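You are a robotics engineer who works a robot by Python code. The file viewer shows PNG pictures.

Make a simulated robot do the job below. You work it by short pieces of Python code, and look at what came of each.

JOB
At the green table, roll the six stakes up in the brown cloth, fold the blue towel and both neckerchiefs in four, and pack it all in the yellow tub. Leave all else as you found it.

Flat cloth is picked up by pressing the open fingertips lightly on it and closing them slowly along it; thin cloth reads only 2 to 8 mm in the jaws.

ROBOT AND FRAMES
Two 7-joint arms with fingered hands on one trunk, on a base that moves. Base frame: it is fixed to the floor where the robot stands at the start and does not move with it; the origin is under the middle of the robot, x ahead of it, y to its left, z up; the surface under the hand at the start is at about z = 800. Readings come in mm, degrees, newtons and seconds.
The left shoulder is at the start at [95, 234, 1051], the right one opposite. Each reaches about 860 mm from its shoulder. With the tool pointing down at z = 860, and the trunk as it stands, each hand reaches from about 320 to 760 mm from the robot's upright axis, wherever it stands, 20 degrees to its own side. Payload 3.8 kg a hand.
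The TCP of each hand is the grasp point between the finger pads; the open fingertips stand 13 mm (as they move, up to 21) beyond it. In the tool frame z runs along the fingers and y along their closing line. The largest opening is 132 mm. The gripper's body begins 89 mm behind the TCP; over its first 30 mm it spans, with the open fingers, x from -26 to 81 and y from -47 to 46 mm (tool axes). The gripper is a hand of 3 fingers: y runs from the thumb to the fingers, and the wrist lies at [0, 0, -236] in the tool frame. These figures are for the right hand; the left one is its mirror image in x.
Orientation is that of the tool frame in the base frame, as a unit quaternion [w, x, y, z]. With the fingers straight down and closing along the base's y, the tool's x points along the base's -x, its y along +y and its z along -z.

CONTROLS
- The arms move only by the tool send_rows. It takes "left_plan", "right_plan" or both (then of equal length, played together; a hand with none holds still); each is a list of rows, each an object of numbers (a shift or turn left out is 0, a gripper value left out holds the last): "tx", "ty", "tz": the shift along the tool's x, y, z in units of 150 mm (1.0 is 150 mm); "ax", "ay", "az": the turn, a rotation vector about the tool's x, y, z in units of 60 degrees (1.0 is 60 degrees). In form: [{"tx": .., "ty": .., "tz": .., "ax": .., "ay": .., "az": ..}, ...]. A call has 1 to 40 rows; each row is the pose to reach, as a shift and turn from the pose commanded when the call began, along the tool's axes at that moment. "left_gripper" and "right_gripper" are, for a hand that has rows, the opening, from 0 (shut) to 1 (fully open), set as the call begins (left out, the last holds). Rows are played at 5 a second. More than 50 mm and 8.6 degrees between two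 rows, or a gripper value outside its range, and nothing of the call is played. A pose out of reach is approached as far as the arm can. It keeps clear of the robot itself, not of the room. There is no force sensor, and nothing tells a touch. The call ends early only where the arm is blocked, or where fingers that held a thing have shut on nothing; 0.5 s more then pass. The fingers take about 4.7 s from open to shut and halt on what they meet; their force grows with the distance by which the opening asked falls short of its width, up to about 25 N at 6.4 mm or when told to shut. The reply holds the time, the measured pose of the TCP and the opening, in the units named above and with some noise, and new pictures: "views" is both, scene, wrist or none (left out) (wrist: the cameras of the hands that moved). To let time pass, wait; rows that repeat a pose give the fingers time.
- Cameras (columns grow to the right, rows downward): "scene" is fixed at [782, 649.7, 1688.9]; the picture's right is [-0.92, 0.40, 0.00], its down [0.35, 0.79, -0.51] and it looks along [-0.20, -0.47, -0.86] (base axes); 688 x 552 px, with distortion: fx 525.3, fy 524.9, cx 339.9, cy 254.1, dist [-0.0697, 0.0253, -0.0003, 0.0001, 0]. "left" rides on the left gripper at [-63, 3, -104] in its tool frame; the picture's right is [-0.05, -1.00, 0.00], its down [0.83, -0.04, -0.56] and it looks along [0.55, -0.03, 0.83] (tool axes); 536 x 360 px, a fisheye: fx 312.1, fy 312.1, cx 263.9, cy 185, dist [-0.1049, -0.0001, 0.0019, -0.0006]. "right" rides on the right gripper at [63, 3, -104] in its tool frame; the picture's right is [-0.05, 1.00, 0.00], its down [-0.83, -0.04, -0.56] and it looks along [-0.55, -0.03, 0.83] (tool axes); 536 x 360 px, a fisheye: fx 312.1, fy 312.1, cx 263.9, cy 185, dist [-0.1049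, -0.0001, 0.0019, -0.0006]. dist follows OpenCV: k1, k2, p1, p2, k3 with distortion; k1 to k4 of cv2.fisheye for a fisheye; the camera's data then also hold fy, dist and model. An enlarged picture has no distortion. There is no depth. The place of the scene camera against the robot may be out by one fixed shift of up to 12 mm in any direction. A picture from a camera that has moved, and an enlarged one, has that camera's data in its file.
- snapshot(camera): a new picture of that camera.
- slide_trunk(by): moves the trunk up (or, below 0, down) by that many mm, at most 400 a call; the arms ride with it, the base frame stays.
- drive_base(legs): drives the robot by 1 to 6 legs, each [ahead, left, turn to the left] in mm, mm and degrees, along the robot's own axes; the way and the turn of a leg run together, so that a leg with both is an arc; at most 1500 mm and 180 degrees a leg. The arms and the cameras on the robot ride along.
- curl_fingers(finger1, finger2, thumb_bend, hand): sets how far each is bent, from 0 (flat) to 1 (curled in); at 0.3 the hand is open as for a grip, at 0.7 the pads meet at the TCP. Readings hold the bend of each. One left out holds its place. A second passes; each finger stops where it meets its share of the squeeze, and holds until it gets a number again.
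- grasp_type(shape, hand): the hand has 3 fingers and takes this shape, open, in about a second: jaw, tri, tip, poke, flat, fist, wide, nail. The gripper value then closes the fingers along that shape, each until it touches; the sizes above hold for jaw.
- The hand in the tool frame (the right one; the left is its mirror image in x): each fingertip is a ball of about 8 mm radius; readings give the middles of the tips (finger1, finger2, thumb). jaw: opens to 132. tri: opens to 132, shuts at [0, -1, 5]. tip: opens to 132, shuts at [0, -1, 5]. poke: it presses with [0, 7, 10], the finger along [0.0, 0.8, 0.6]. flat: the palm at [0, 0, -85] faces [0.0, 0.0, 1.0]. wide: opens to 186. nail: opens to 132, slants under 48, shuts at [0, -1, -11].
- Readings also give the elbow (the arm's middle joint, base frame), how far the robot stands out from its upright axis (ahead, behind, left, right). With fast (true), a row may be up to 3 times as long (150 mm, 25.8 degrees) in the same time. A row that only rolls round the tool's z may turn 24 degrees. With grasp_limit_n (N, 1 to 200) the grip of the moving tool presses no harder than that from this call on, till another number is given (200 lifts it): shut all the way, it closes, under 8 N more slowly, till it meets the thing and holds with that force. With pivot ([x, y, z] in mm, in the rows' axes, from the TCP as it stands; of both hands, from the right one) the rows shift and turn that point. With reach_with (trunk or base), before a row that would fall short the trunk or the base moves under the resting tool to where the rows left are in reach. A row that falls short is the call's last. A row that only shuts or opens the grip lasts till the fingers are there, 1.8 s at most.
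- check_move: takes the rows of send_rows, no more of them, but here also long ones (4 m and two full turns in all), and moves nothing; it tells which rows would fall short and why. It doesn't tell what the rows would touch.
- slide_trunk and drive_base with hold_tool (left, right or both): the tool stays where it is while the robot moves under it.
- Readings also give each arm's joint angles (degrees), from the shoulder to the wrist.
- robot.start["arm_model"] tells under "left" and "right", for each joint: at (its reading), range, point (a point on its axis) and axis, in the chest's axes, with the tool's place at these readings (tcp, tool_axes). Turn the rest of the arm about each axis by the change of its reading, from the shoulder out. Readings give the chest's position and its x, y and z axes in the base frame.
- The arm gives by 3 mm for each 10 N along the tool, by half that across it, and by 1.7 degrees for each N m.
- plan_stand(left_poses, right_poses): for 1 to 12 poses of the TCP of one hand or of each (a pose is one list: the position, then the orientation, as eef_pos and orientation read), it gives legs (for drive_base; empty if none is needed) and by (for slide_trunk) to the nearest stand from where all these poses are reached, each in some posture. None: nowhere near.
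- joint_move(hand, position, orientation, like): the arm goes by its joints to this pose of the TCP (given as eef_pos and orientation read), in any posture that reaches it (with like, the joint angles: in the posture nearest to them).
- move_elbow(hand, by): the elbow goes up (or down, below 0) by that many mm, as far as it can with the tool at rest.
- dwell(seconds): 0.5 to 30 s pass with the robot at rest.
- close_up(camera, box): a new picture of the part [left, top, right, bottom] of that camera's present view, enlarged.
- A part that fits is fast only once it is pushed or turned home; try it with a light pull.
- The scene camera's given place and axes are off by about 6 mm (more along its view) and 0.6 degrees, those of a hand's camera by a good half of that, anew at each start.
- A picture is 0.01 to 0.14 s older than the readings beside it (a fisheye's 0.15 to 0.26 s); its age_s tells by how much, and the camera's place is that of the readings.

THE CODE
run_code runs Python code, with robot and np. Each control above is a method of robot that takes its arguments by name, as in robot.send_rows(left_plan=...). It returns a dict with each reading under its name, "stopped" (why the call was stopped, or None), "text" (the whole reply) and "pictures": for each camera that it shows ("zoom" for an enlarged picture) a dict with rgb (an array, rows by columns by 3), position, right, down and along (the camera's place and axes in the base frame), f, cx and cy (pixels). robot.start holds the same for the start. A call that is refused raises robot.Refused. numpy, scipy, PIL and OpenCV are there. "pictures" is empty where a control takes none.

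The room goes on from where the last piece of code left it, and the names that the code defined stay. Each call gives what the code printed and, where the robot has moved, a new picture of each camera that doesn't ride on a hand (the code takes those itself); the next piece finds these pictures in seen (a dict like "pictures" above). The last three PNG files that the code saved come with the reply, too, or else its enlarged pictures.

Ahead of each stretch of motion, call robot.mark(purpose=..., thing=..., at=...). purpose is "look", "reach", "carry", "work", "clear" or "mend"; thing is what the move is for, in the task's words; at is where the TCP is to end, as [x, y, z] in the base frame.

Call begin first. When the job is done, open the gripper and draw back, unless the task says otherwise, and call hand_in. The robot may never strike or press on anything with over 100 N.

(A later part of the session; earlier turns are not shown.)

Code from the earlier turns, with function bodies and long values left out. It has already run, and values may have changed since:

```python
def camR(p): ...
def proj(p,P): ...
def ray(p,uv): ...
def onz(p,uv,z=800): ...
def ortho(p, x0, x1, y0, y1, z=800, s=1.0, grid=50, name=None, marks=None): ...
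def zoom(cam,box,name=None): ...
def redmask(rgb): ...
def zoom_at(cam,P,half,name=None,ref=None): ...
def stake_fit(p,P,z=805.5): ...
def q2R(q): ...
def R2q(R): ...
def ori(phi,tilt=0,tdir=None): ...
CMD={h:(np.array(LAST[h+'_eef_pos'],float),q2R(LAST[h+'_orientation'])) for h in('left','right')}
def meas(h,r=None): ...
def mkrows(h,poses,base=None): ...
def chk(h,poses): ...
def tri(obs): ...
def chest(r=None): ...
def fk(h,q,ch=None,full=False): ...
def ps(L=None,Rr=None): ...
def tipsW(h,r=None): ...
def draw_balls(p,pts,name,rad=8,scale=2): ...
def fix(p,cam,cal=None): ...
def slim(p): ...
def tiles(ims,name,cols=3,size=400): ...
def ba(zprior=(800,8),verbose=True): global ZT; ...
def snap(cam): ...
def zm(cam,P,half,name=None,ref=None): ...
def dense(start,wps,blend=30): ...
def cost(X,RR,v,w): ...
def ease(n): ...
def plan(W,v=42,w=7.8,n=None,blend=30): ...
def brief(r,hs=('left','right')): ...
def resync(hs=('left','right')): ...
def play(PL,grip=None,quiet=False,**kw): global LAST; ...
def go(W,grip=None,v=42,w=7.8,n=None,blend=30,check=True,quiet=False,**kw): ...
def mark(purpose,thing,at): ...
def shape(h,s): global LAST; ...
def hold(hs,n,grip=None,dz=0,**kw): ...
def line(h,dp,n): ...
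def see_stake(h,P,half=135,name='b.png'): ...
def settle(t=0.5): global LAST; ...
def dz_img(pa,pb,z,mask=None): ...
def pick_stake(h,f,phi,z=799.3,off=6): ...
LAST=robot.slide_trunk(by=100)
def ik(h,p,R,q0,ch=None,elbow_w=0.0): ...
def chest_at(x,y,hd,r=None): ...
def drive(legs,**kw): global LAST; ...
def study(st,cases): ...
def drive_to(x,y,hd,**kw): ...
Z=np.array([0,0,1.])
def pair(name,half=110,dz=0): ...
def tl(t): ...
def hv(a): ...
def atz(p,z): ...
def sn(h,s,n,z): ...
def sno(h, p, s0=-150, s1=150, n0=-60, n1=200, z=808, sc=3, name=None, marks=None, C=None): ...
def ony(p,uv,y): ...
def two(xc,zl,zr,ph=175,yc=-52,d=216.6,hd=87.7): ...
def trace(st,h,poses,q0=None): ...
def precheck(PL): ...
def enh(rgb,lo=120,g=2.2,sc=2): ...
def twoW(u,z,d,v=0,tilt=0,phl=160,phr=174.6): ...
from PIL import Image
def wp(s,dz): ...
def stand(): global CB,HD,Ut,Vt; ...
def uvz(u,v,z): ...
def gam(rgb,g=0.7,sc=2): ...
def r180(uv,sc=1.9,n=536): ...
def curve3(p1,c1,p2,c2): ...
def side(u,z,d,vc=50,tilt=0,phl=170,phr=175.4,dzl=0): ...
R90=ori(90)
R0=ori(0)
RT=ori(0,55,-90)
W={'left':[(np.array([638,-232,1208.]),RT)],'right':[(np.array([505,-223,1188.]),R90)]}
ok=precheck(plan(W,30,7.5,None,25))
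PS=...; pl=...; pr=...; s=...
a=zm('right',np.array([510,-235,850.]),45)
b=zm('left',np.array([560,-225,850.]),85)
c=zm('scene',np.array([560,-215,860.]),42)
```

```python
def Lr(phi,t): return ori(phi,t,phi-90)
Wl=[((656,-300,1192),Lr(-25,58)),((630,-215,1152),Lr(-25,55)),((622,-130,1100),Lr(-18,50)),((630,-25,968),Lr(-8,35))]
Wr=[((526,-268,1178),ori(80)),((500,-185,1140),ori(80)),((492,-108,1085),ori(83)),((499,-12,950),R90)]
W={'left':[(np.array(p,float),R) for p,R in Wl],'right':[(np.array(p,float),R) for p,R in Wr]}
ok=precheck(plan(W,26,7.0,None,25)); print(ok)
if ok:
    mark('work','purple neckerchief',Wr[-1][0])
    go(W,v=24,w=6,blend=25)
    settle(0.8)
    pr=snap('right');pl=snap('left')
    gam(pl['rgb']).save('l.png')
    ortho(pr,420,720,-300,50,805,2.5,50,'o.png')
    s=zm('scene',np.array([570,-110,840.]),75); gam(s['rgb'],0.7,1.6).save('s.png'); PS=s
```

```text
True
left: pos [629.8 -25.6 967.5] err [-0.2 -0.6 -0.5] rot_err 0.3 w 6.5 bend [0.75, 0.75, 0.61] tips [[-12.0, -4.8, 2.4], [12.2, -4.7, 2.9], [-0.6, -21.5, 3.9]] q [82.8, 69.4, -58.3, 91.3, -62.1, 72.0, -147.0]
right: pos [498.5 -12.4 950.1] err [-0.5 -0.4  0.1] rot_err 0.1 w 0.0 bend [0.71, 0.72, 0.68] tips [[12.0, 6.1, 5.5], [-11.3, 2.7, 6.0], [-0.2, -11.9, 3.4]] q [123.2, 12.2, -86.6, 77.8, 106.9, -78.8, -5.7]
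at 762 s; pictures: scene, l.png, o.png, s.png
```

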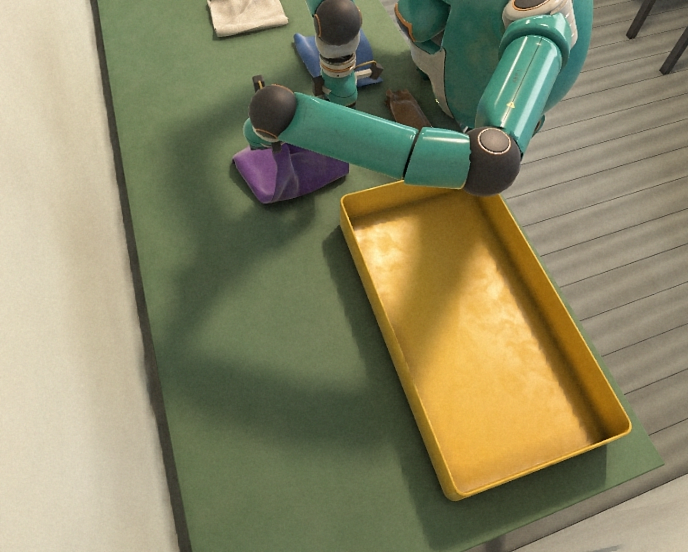

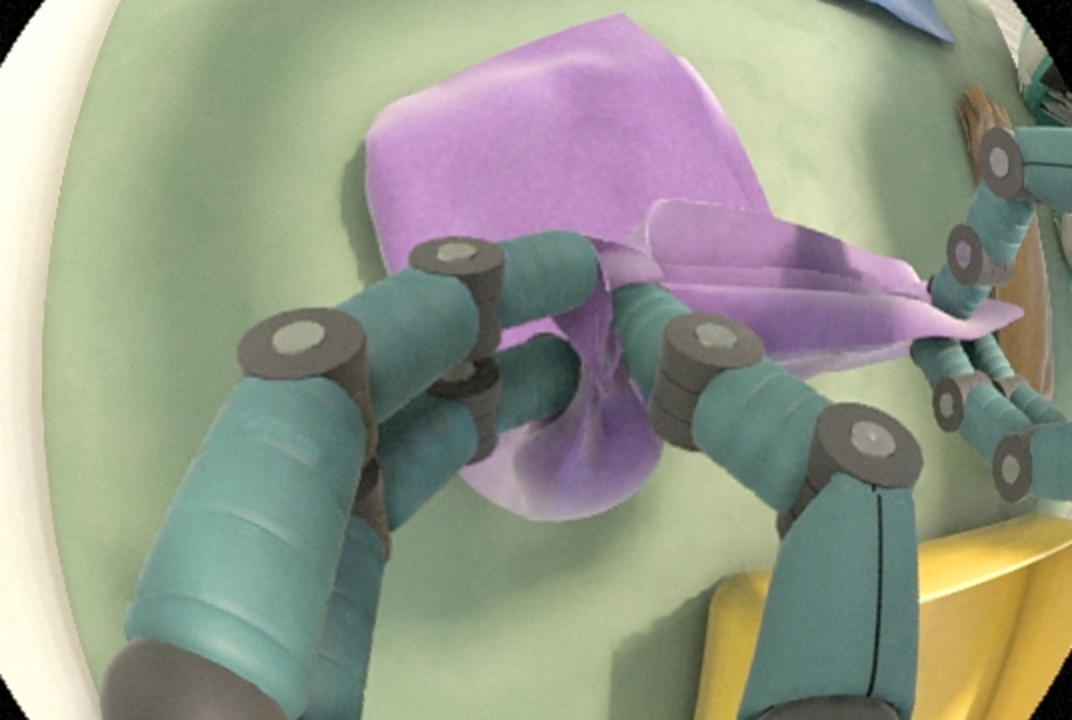

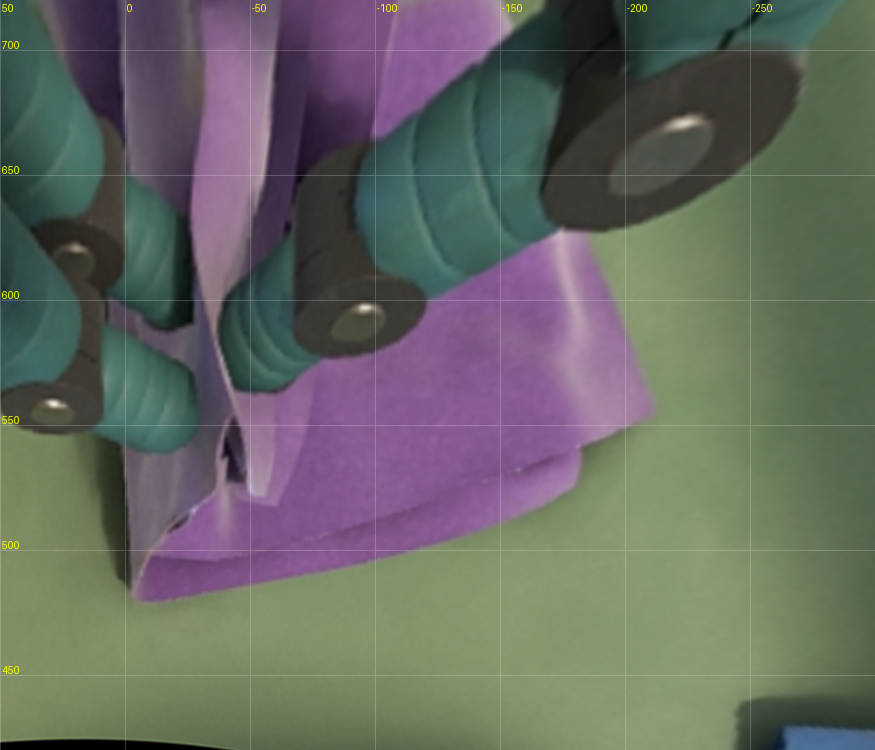

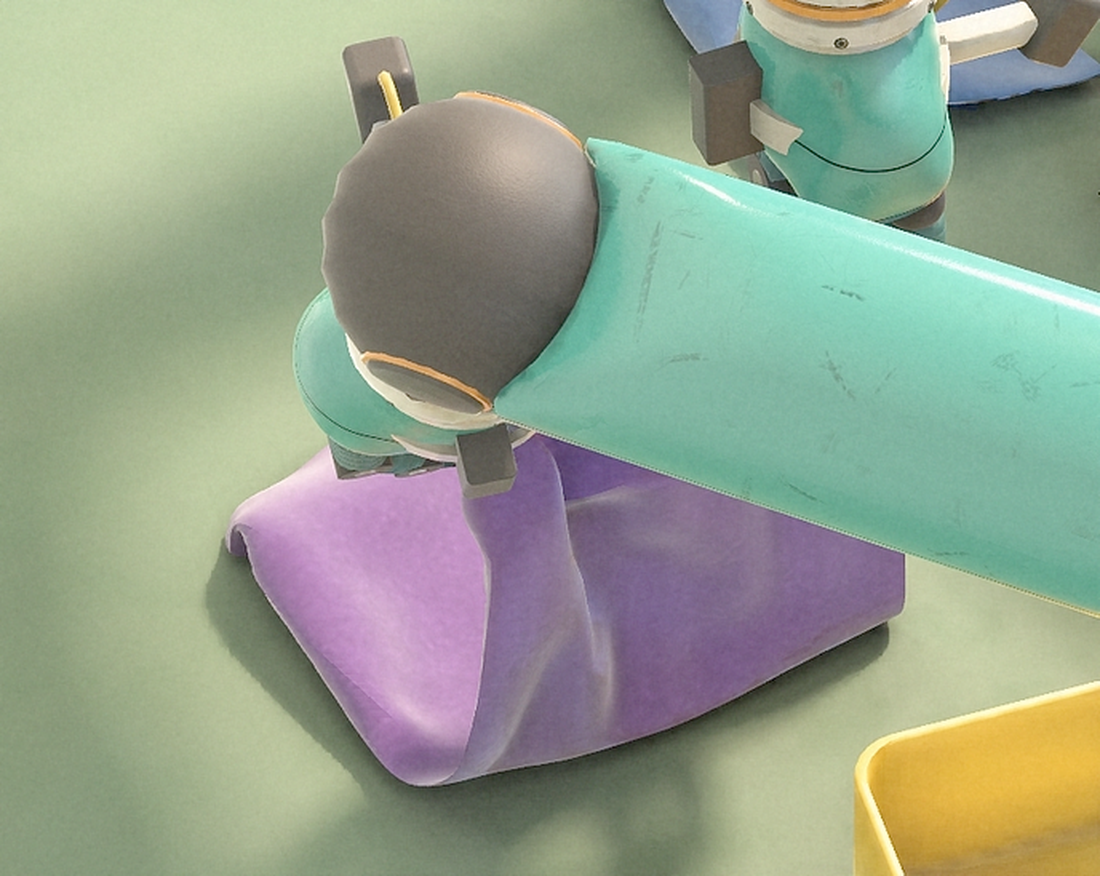

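```python
a=zm('scene',np.array([690,-110,815.]),24); gam(a['rgb'],0.65,1.4).save('a.png'); PSa=a
b=zm('left',np.array([630,-140,810.]),110); ortho(b,480,760,-260,20,808,3,50,'b.png')
c=zm('right',np.array([545,-180,808.]),50); gam(c['rgb'],0.7,1.6).rotate(180).save('c.png')
```

```text
at 762 s; pictures: a.png, b.png, c.png
```

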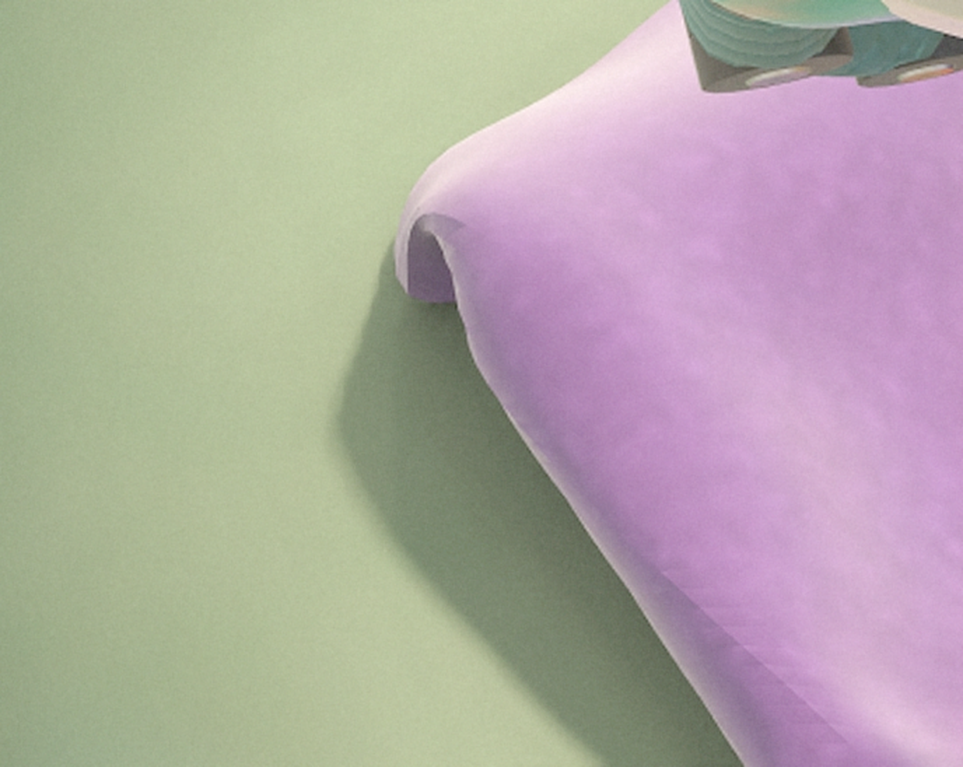

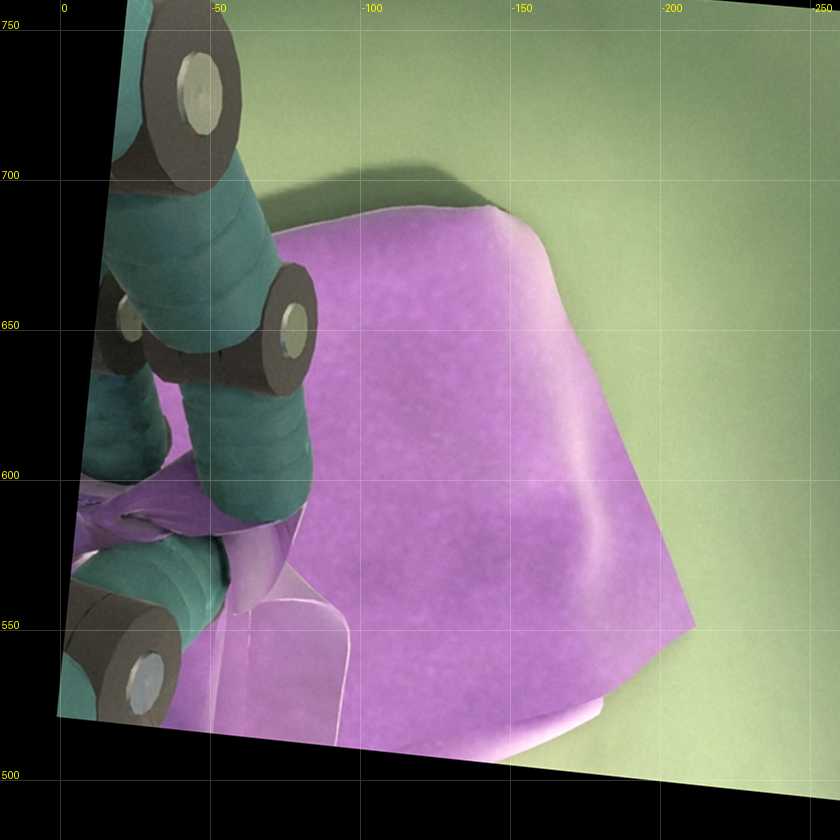

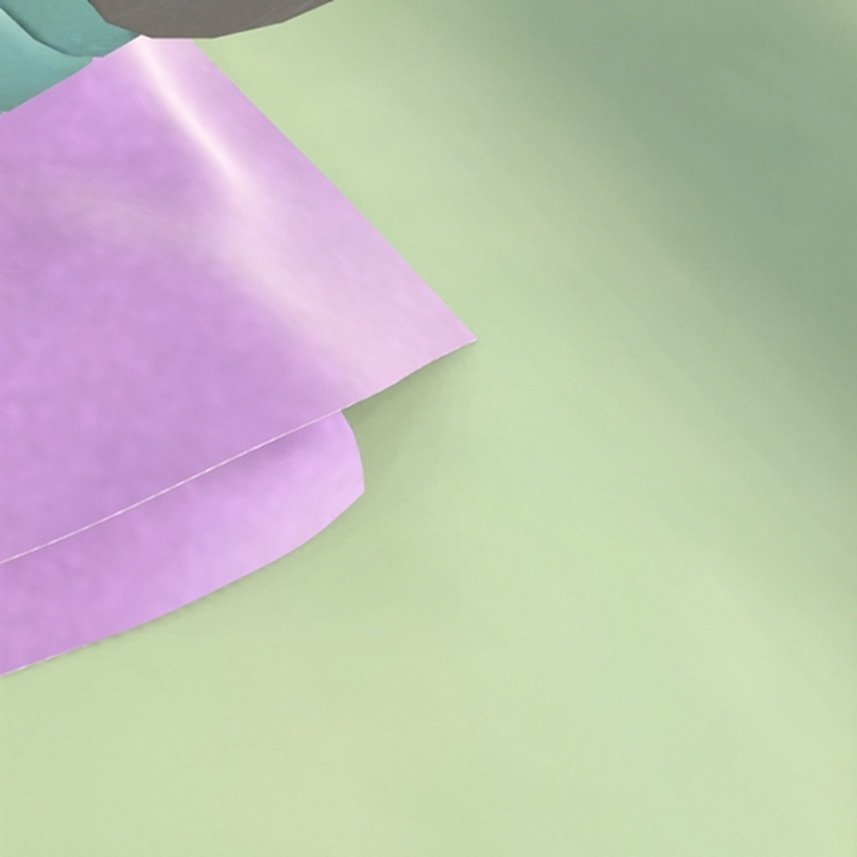

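```python
Wl=[((644,-50,962),Lr(0,28)),((662,-100,925),Lr(10,16)),((679,-142,875),Lr(18,5)),((686,-152,848),ori(18)),((683,-141,823),ori(18))]
Wr=[((512,-55,945),ori(96)),((533,-115,912),ori(103)),((552,-163,872),ori(108)),((558,-176,850),ori(108)),((554,-163,826),ori(108))]
W={'left':[(np.array(p,float),R) for p,R in Wl],'right':[(np.array(p,float),R) for p,R in Wr]}
ok=precheck(plan(W,22,7.0,None,12)); print(ok)
if ok:
    mark('work','purple neckerchief',Wr[-1][0])
    go(W,v=22,w=6,blend=12)
    settle(0.6)
    pr=snap('right');pl=snap('left')
    gam(pl['rgb']).save('l.png')
    ortho(pr,460,740,-260,60,806,2.8,50,'o.png')
    s=zm('scene',np.array([600,-90,830.]),70); gam(s['rgb'],0.7,1.6).save('s.png'); PS=s
```

```text
True
left: pos [ 682.4 -141.5  823.5] err [-0.6 -0.5  0.5] rot_err 0.0 w 6.5 bend [0.75, 0.75, 0.61] tips [[-12.0, -4.8, 2.4], [12.2, -4.7, 2.9], [-0.6, -21.5, 3.9]] q [97.9, 30.1, -82.6, 61.3, -89.5, 77.9, -105.5]
right: pos [ 553.9 -162.9  828.4] err [-0.1  0.1  2.4] rot_err 0.3 w 0.0 bend [0.71, 0.72, 0.68] tips [[12.0, 6.1, 5.5], [-11.3, 2.7, 6.0], [-0.2, -11.9, 3.4]] q [107.4, 30.0, -95.0, 89.4, 93.9, -69.2, -32.0]
at 766 s; pictures: scene, l.png, o.png, s.png
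```

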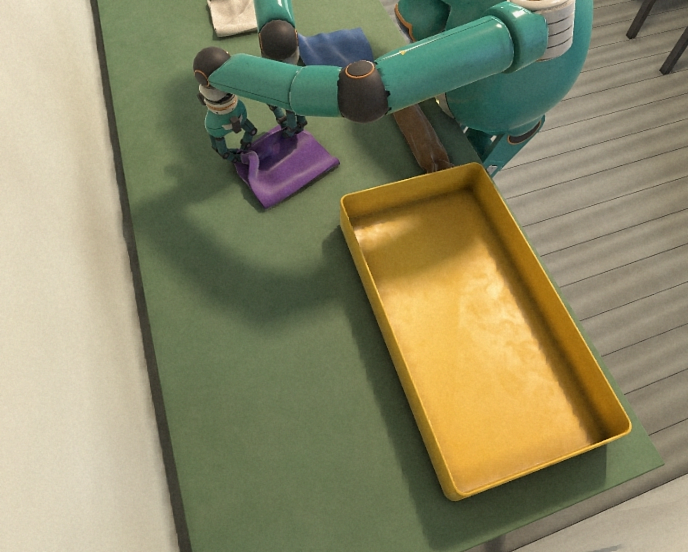

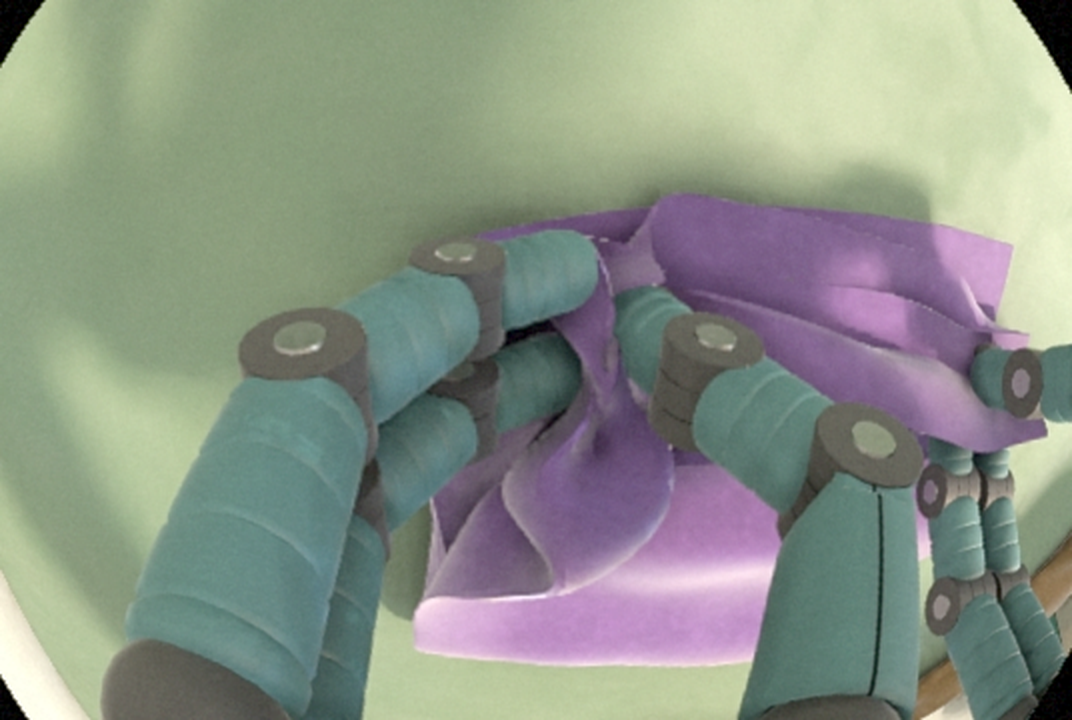

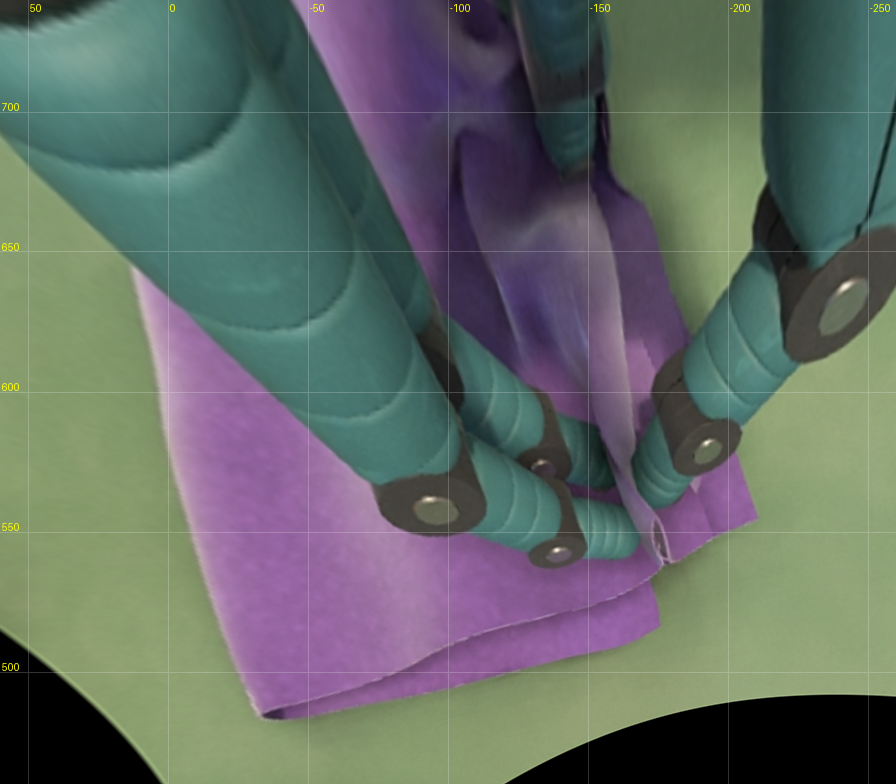

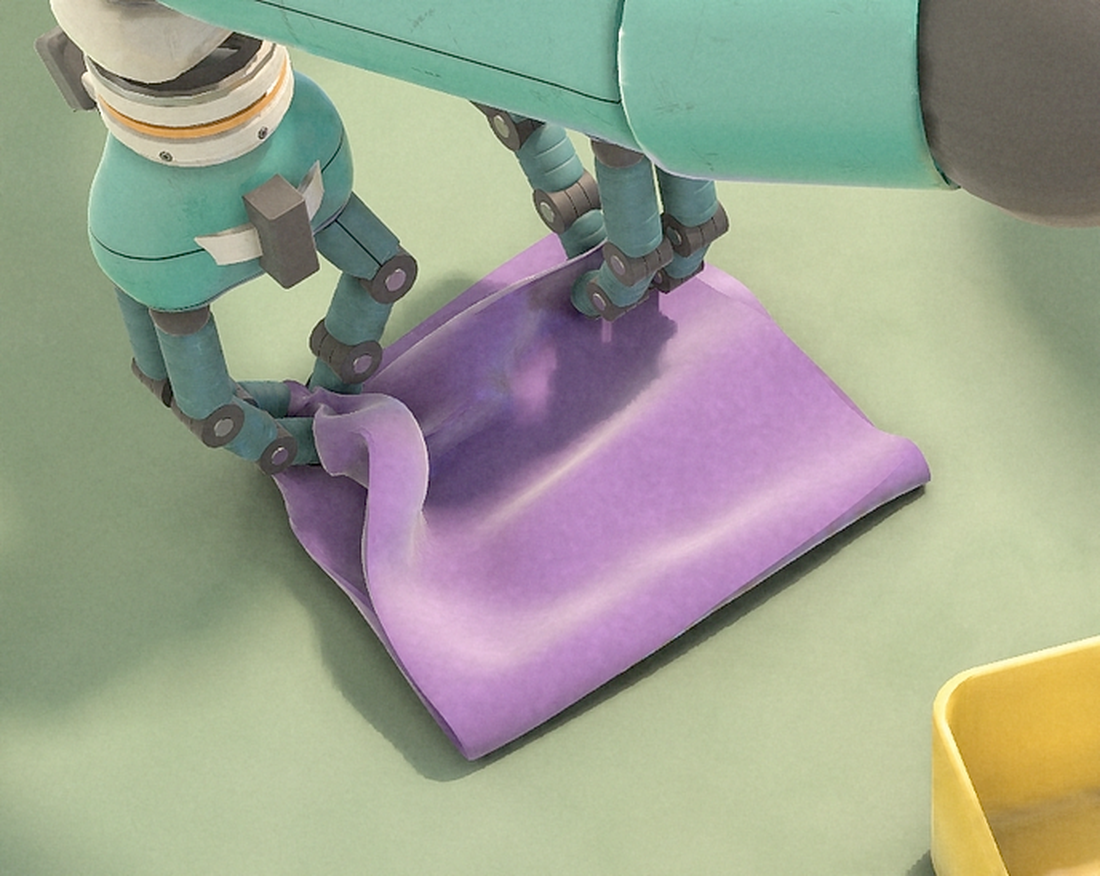

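```python
mark('clear','purple neckerchief',[555,-175,950])
pL,RLc=CMD['left'];pR,RRc=CMD['right']
n=8
play({'left':[(pL+(hv(18)*26+hv(-72)*5+Z*5)*(i+1)/n,RLc) for i in range(n)],'right':[(pR+(hv(-72)*14+hv(198)*4+Z*5)*(i+1)/n,RRc) for i in range(n)]},{'left':44,'right':44})
W={'left':[(CMD['left'][0]+hv(18)*10+Z*25,RLc),(np.array([700,-90,965.]),ori(30))],'right':[(CMD['right'][0]+hv(-72)*4+Z*25,RRc),(np.array([535,-165,965.]),RRc)]}
go(W,v=24,blend=10)
settle(0.6)
pr=snap('right');pl=snap('left')
gam(pl['rgb']).save('l.png')
ortho(pr,460,760,-260,60,808,2.8,50,'o.png')
s=zm('scene',np.array([600,-90,830.]),70); gam(s['rgb'],0.7,1.6).save('s.png'); PS=s
```

```text
left: pos [ 709.4 -138.3  828.5] err [ 0.1 -0.6  0.5] rot_err 0.1 w 43.7 bend [0.57, 0.57, 0.57] tips [[-11.8, 29.5, 4.5], [12.0, 29.9, 5.2], [-0.5, -32.3, 4.8]] q [98.7, 26.6, -81.9, 50.9, -88.3, 79.0, -112.5]
right: pos [ 554.9 -178.3  831. ] err [ 0.4 -0.7  0. ] rot_err 0.2 w 43.6 bend [0.57, 0.56, 0.57] tips [[12.2, 29.6, 5.4], [-12.2, 30.0, 4.5], [1.0, -30.1, 3.5]] q [107.2, 32.6, -94.9, 91.4, 93.7, -69.2, -32.6]
left: pos [699.  -90.4 965.3] err [-1.  -0.4  0.3] rot_err 0.2 w 43.7 bend [0.57, 0.57, 0.57] tips [[-11.8, 29.5, 4.5], [12.0, 29.9, 5.2], [0.0, -30.7, 3.3]] q [107.4, 40.9, -77.8, 65.5, -82.8, 90.2, -97.9]
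right: pos [ 535.2 -166.3  965.5] err [ 0.2 -1.3  0.5] rot_err 0.1 w 43.6 bend [0.57, 0.56, 0.57] tips [[12.2, 29.6, 5.4], [-12.2, 30.0, 4.5], [1.0, -30.1, 3.5]] q [118.8, 37.6, -87.5, 96.7, 105.2, -79.2, -30.9]
at 770 s; pictures: scene, l.png, o.png, s.png
```

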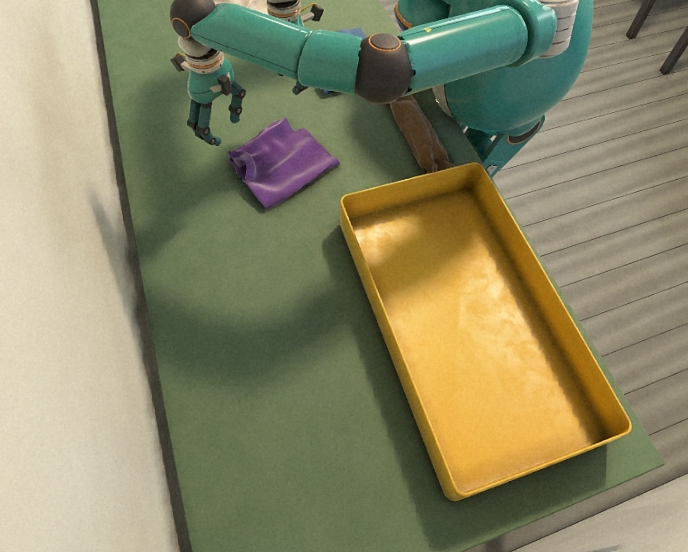

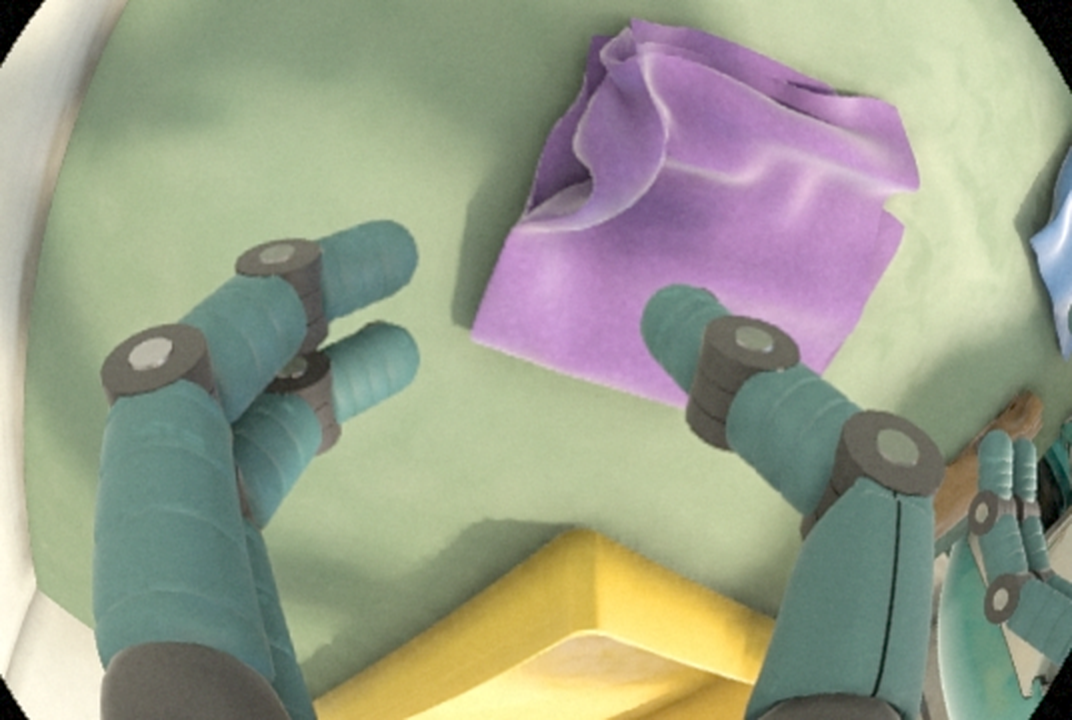

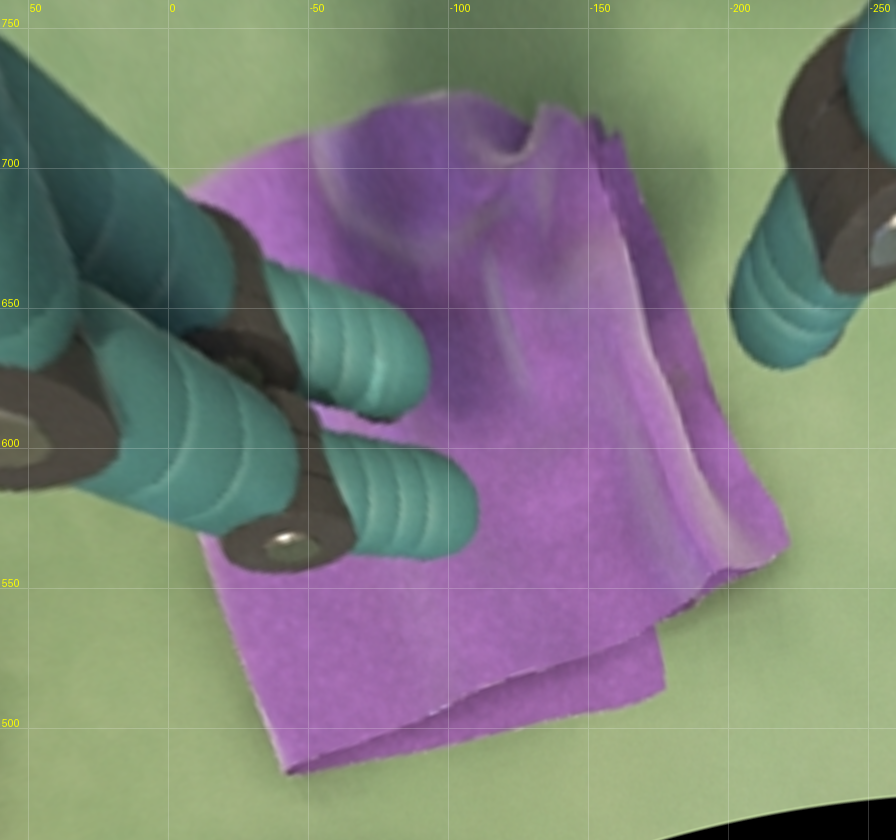

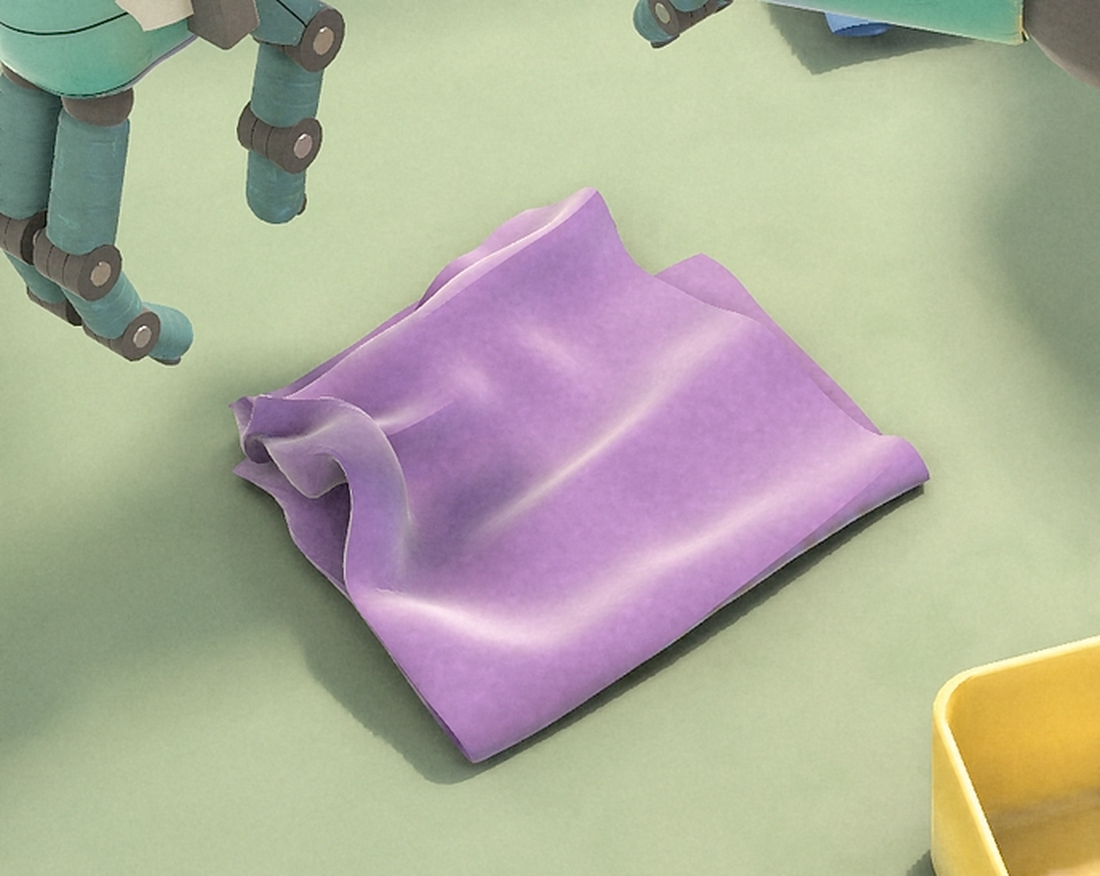

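```python
s=snap('scene'); PS=s
ortho(s,220,660,60,720,880,1.6,50,'o1.png')
ortho(s,220,660,60,720,805,1.6,50,'o2.png')
z=zm('scene',np.array([280,-50,815.]),55); gam(z['rgb'],0.6,1.5).save('z.png')
print(LAST['left_elbow'],LAST['right_elbow'],LAST['robot x, y, heading'])
```

```text
[494.0, 125.8, 1197.0] [442.0, -446.1, 1250.0] [94.1, -149.6, -4.6]
at 770 s; pictures: o1.png, o2.png, z.png
```

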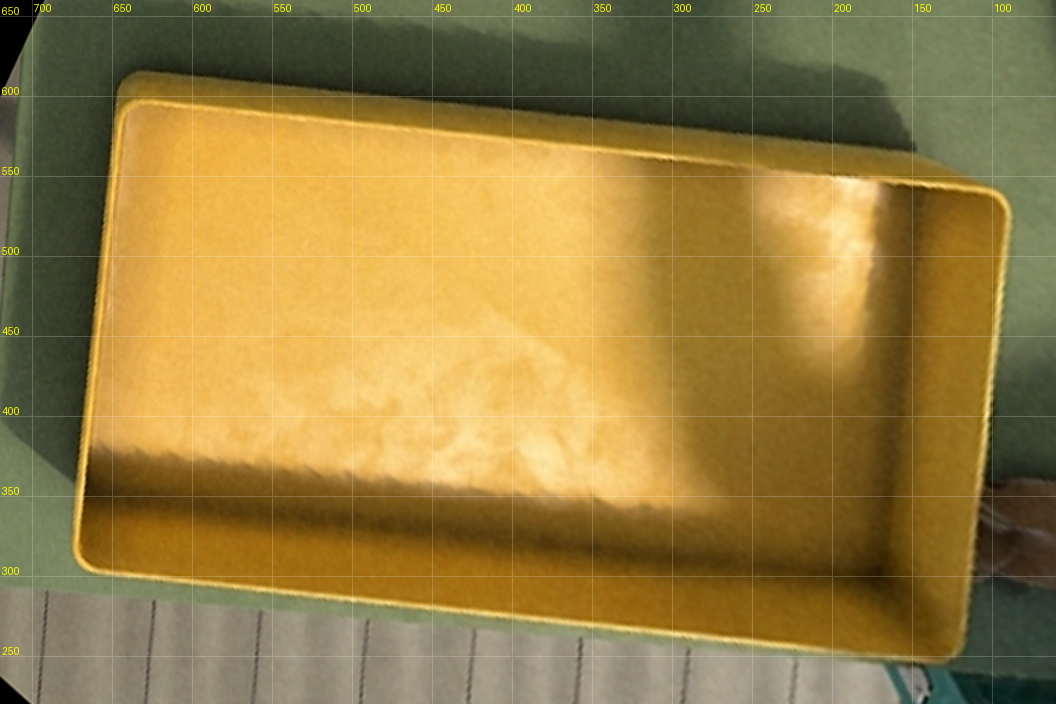

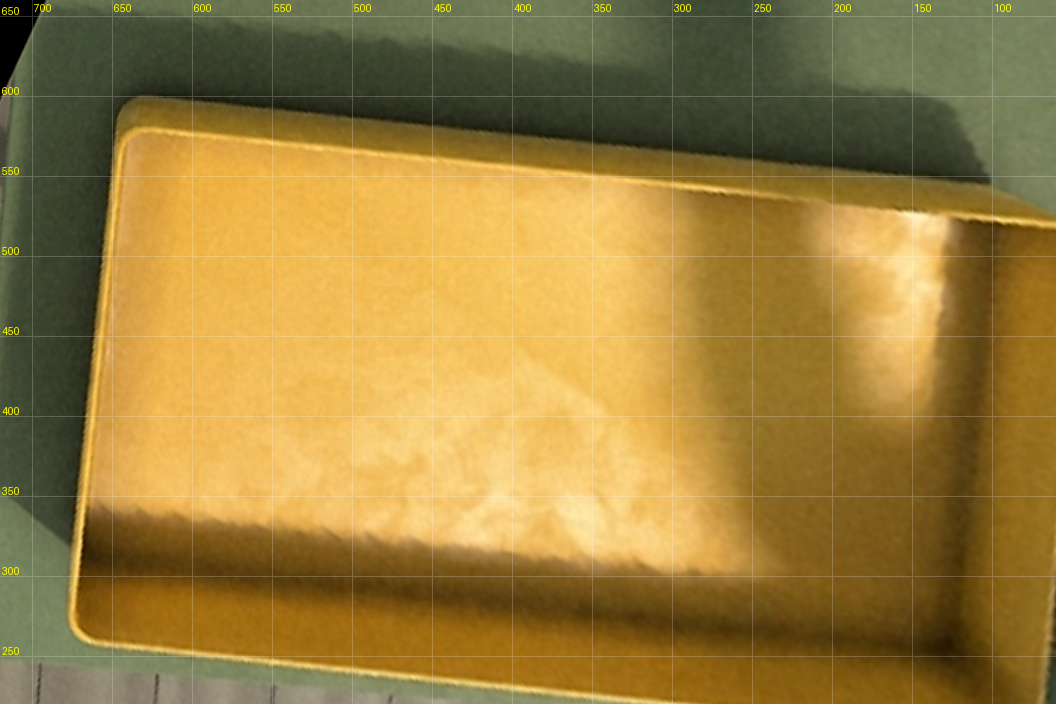

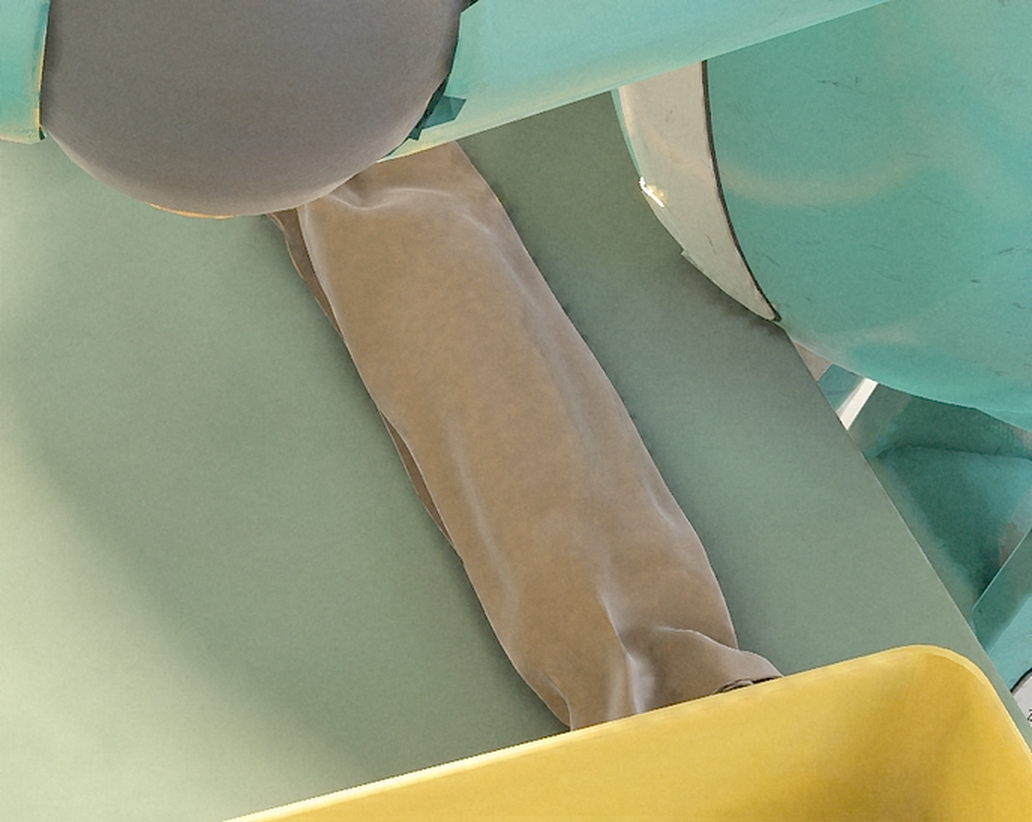

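```python
TO=np.array([254,125,0.]); Ta=hv(-6); Tb=hv(84)
def tub(a,b,z): return atz(TO+Ta*a+Tb*b,z)
mark('reach','roll of stakes',[272,-163,870])
drive_to(-50,-140,-4.6); stand()
R175=ori(175)
W={'left':[(np.array([390,20,950.]),ori(110)),(np.array([292,56,915.]),R175),(np.array([290,56,875.]),R175)],
   'right':[(np.array([320,-165,950.]),ori(145)),(np.array([274,-162,918.]),R175),(np.array([274,-162,878.]),R175)]}
go(W,grip={'left':44,'right':44},v=42,blend=22)
settle()
ims=[]
for h in ('left','right'):
    p=snap(h); T=tipsW(h).copy(); c=CMD[h][0]
    ims.append(ortho(p,c[0]-70,c[0]+70,c[1]-65,c[1]+65,815,4.2,10,marks=T))
O=Image.new('RGB',(ims[0].width+ims[1].width,ims[0].height)); O.paste(ims[0],(0,0)); O.paste(ims[1],(ims[0].width,0)); O.save('o.png')
pair('p.png',130,-55)
```

```text
base [-44.3, -136.7, -4.9] None 772.4
left: pos [554.6 -82.9 964.6] err [0. 0. 0.] rot_err 0.0 w 43.7 bend [0.57, 0.57, 0.57] tips [[-11.8, 29.5, 4.5], [12.0, 29.9, 5.2], [0.0, -30.7, 3.3]] q [107.4, 40.8, -77.9, 65.2, -82.8, 90.2, -98.1]
right: pos [ 389.6 -157.3  964.9] err [0. 0. 0.] rot_err 0.0 w 43.6 bend [0.57, 0.56, 0.57] tips [[12.2, 29.6, 5.4], [-12.2, 30.0, 4.5], [1.0, -30.1, 3.5]] q [118.8, 37.5, -87.5, 96.7, 105.2, -79.2, -30.8]
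left: pos [289.5  55.3 874.2] err [-0.5 -0.7 -0.8] rot_err 0.3 w 43.7 bend [0.57, 0.57, 0.57] tips [[-11.8, 29.5, 4.5], [12.0, 29.9, 5.2], [0.0, -30.7, 3.3]] q [94.7, 80.9, -86.7, 140.7, -96.2, 73.3, 81.8]
right: pos [ 273.2 -162.   877.9] err [-0.8  0.  -0.1] rot_err 0.2 w 43.6 bend [0.57, 0.56, 0.57] tips [[12.2, 29.6, 5.4], [-12.2, 30.0, 4.5], [1.0, -30.1, 3.5]] q [110.5, 36.8, -89.9, 120.8, 89.8, -73.5, -73.1]
at 778 s; pictures: scene, o.png, p.png
```

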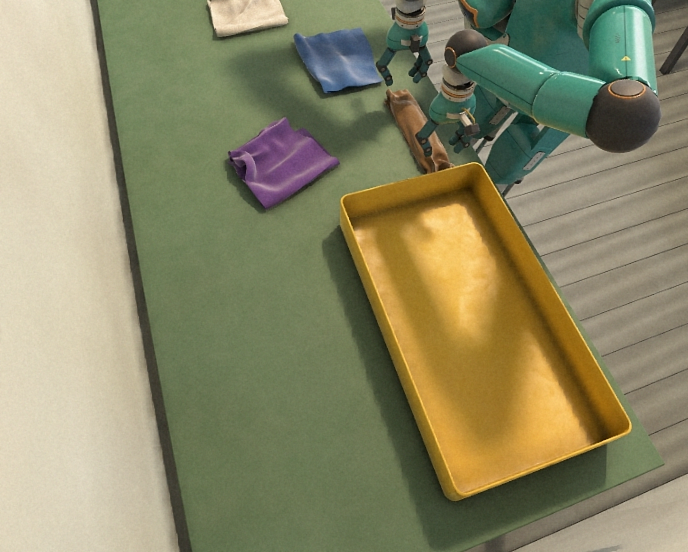

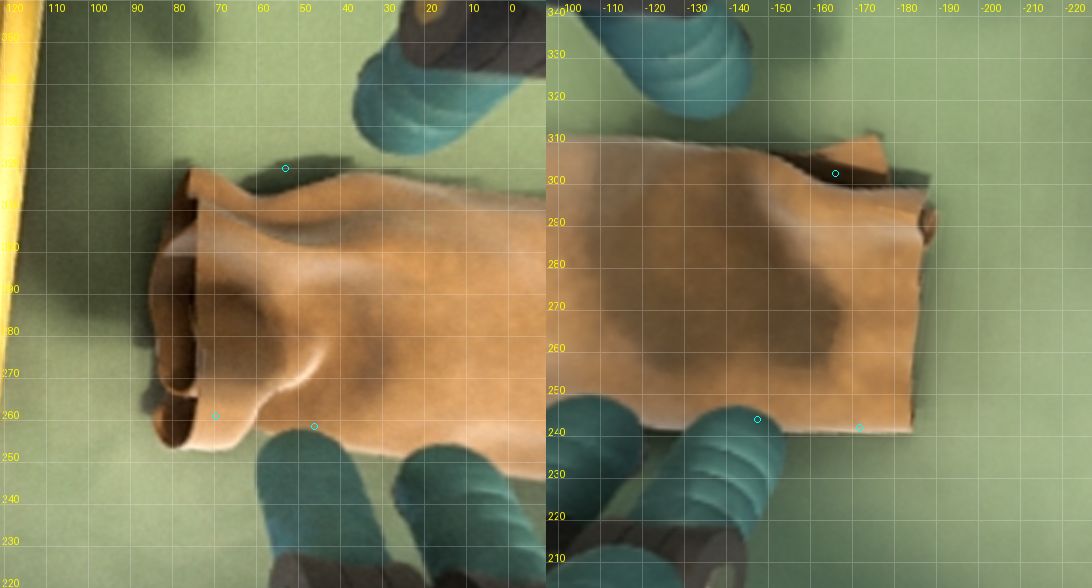

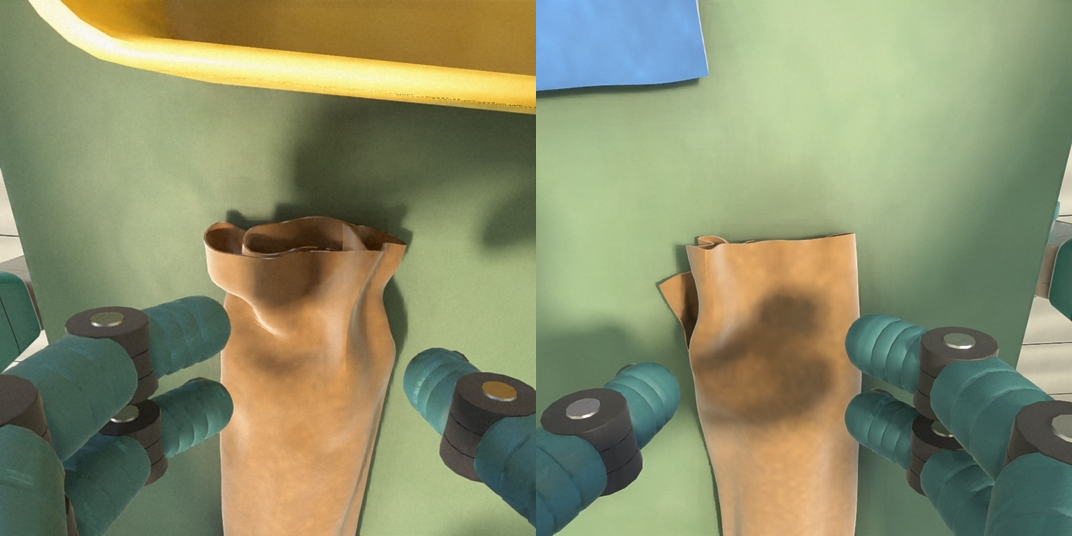

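```python
pL=np.array([286,57,0.]);pR=np.array([272,-165,0.])
zs=(858,842,828,819,814,812.5)
PL={'left':[(atz(pL,z),R175) for z in zs],'right':[(atz(pR,z+3),R175) for z in zs]}
ok=precheck(PL); print(ok)
if ok:
    mark('reach','roll of stakes',[272,-165,815])
    play(PL,{'left':56,'right':56},grasp_limit_n=14)
    hold(['left','right'],11,{'left':0,'right':0})
    settle(); pair('p.png',120,0)
    z=zm('scene',np.array([280,-50,815.]),60); gam(z['rgb'],0.6,1.5).save('z.png')
```

```text
True
left: pos [284.9  55.9 813. ] err [-1.1 -1.1  0.5] rot_err 0.2 w 55.4 bend [0.53, 0.53, 0.53] tips [[-12.0, 35.6, 4.9], [12.4, 35.9, 4.9], [0.1, -36.3, 4.5]] q [86.2, 76.4, -90.1, 137.9, -107.8, 69.8, 84.1]
right: pos [ 271.  -165.   815.8] err [-1.   0.   0.3] rot_err 0.2 w 55.4 bend [0.53, 0.53, 0.53] tips [[12.5, 35.8, 4.6], [-12.0, 35.9, 5.2], [-0.9, -37.0, 4.2]] q [104.2, 33.8, -95.1, 118.6, 80.9, -70.3, -71.8]
left: pos [285.   55.4 814.1] err [-1.  -1.6  1.6] rot_err 0.2 w 0.0 bend [0.7, 0.7, 0.7] tips [[-11.3, 8.3, 5.8], [12.0, 7.8, 5.3], [0.6, -8.5, 4.7]] q [86.3, 76.5, -90.1, 138.2, -108.0, 69.8, 84.3]
right: pos [ 271.5 -164.   816.7] err [-0.5  1.   1.2] rot_err 0.2 w 0.0 bend [0.72, 0.71, 0.7] tips [[12.5, 2.6, 5.8], [-12.2, 6.3, 6.7], [-0.4, -8.1, 4.2]] q [104.3, 33.8, -95.0, 118.7, 80.7, -70.3, -71.7]
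at 787 s; pictures: scene, p.png, z.png
```

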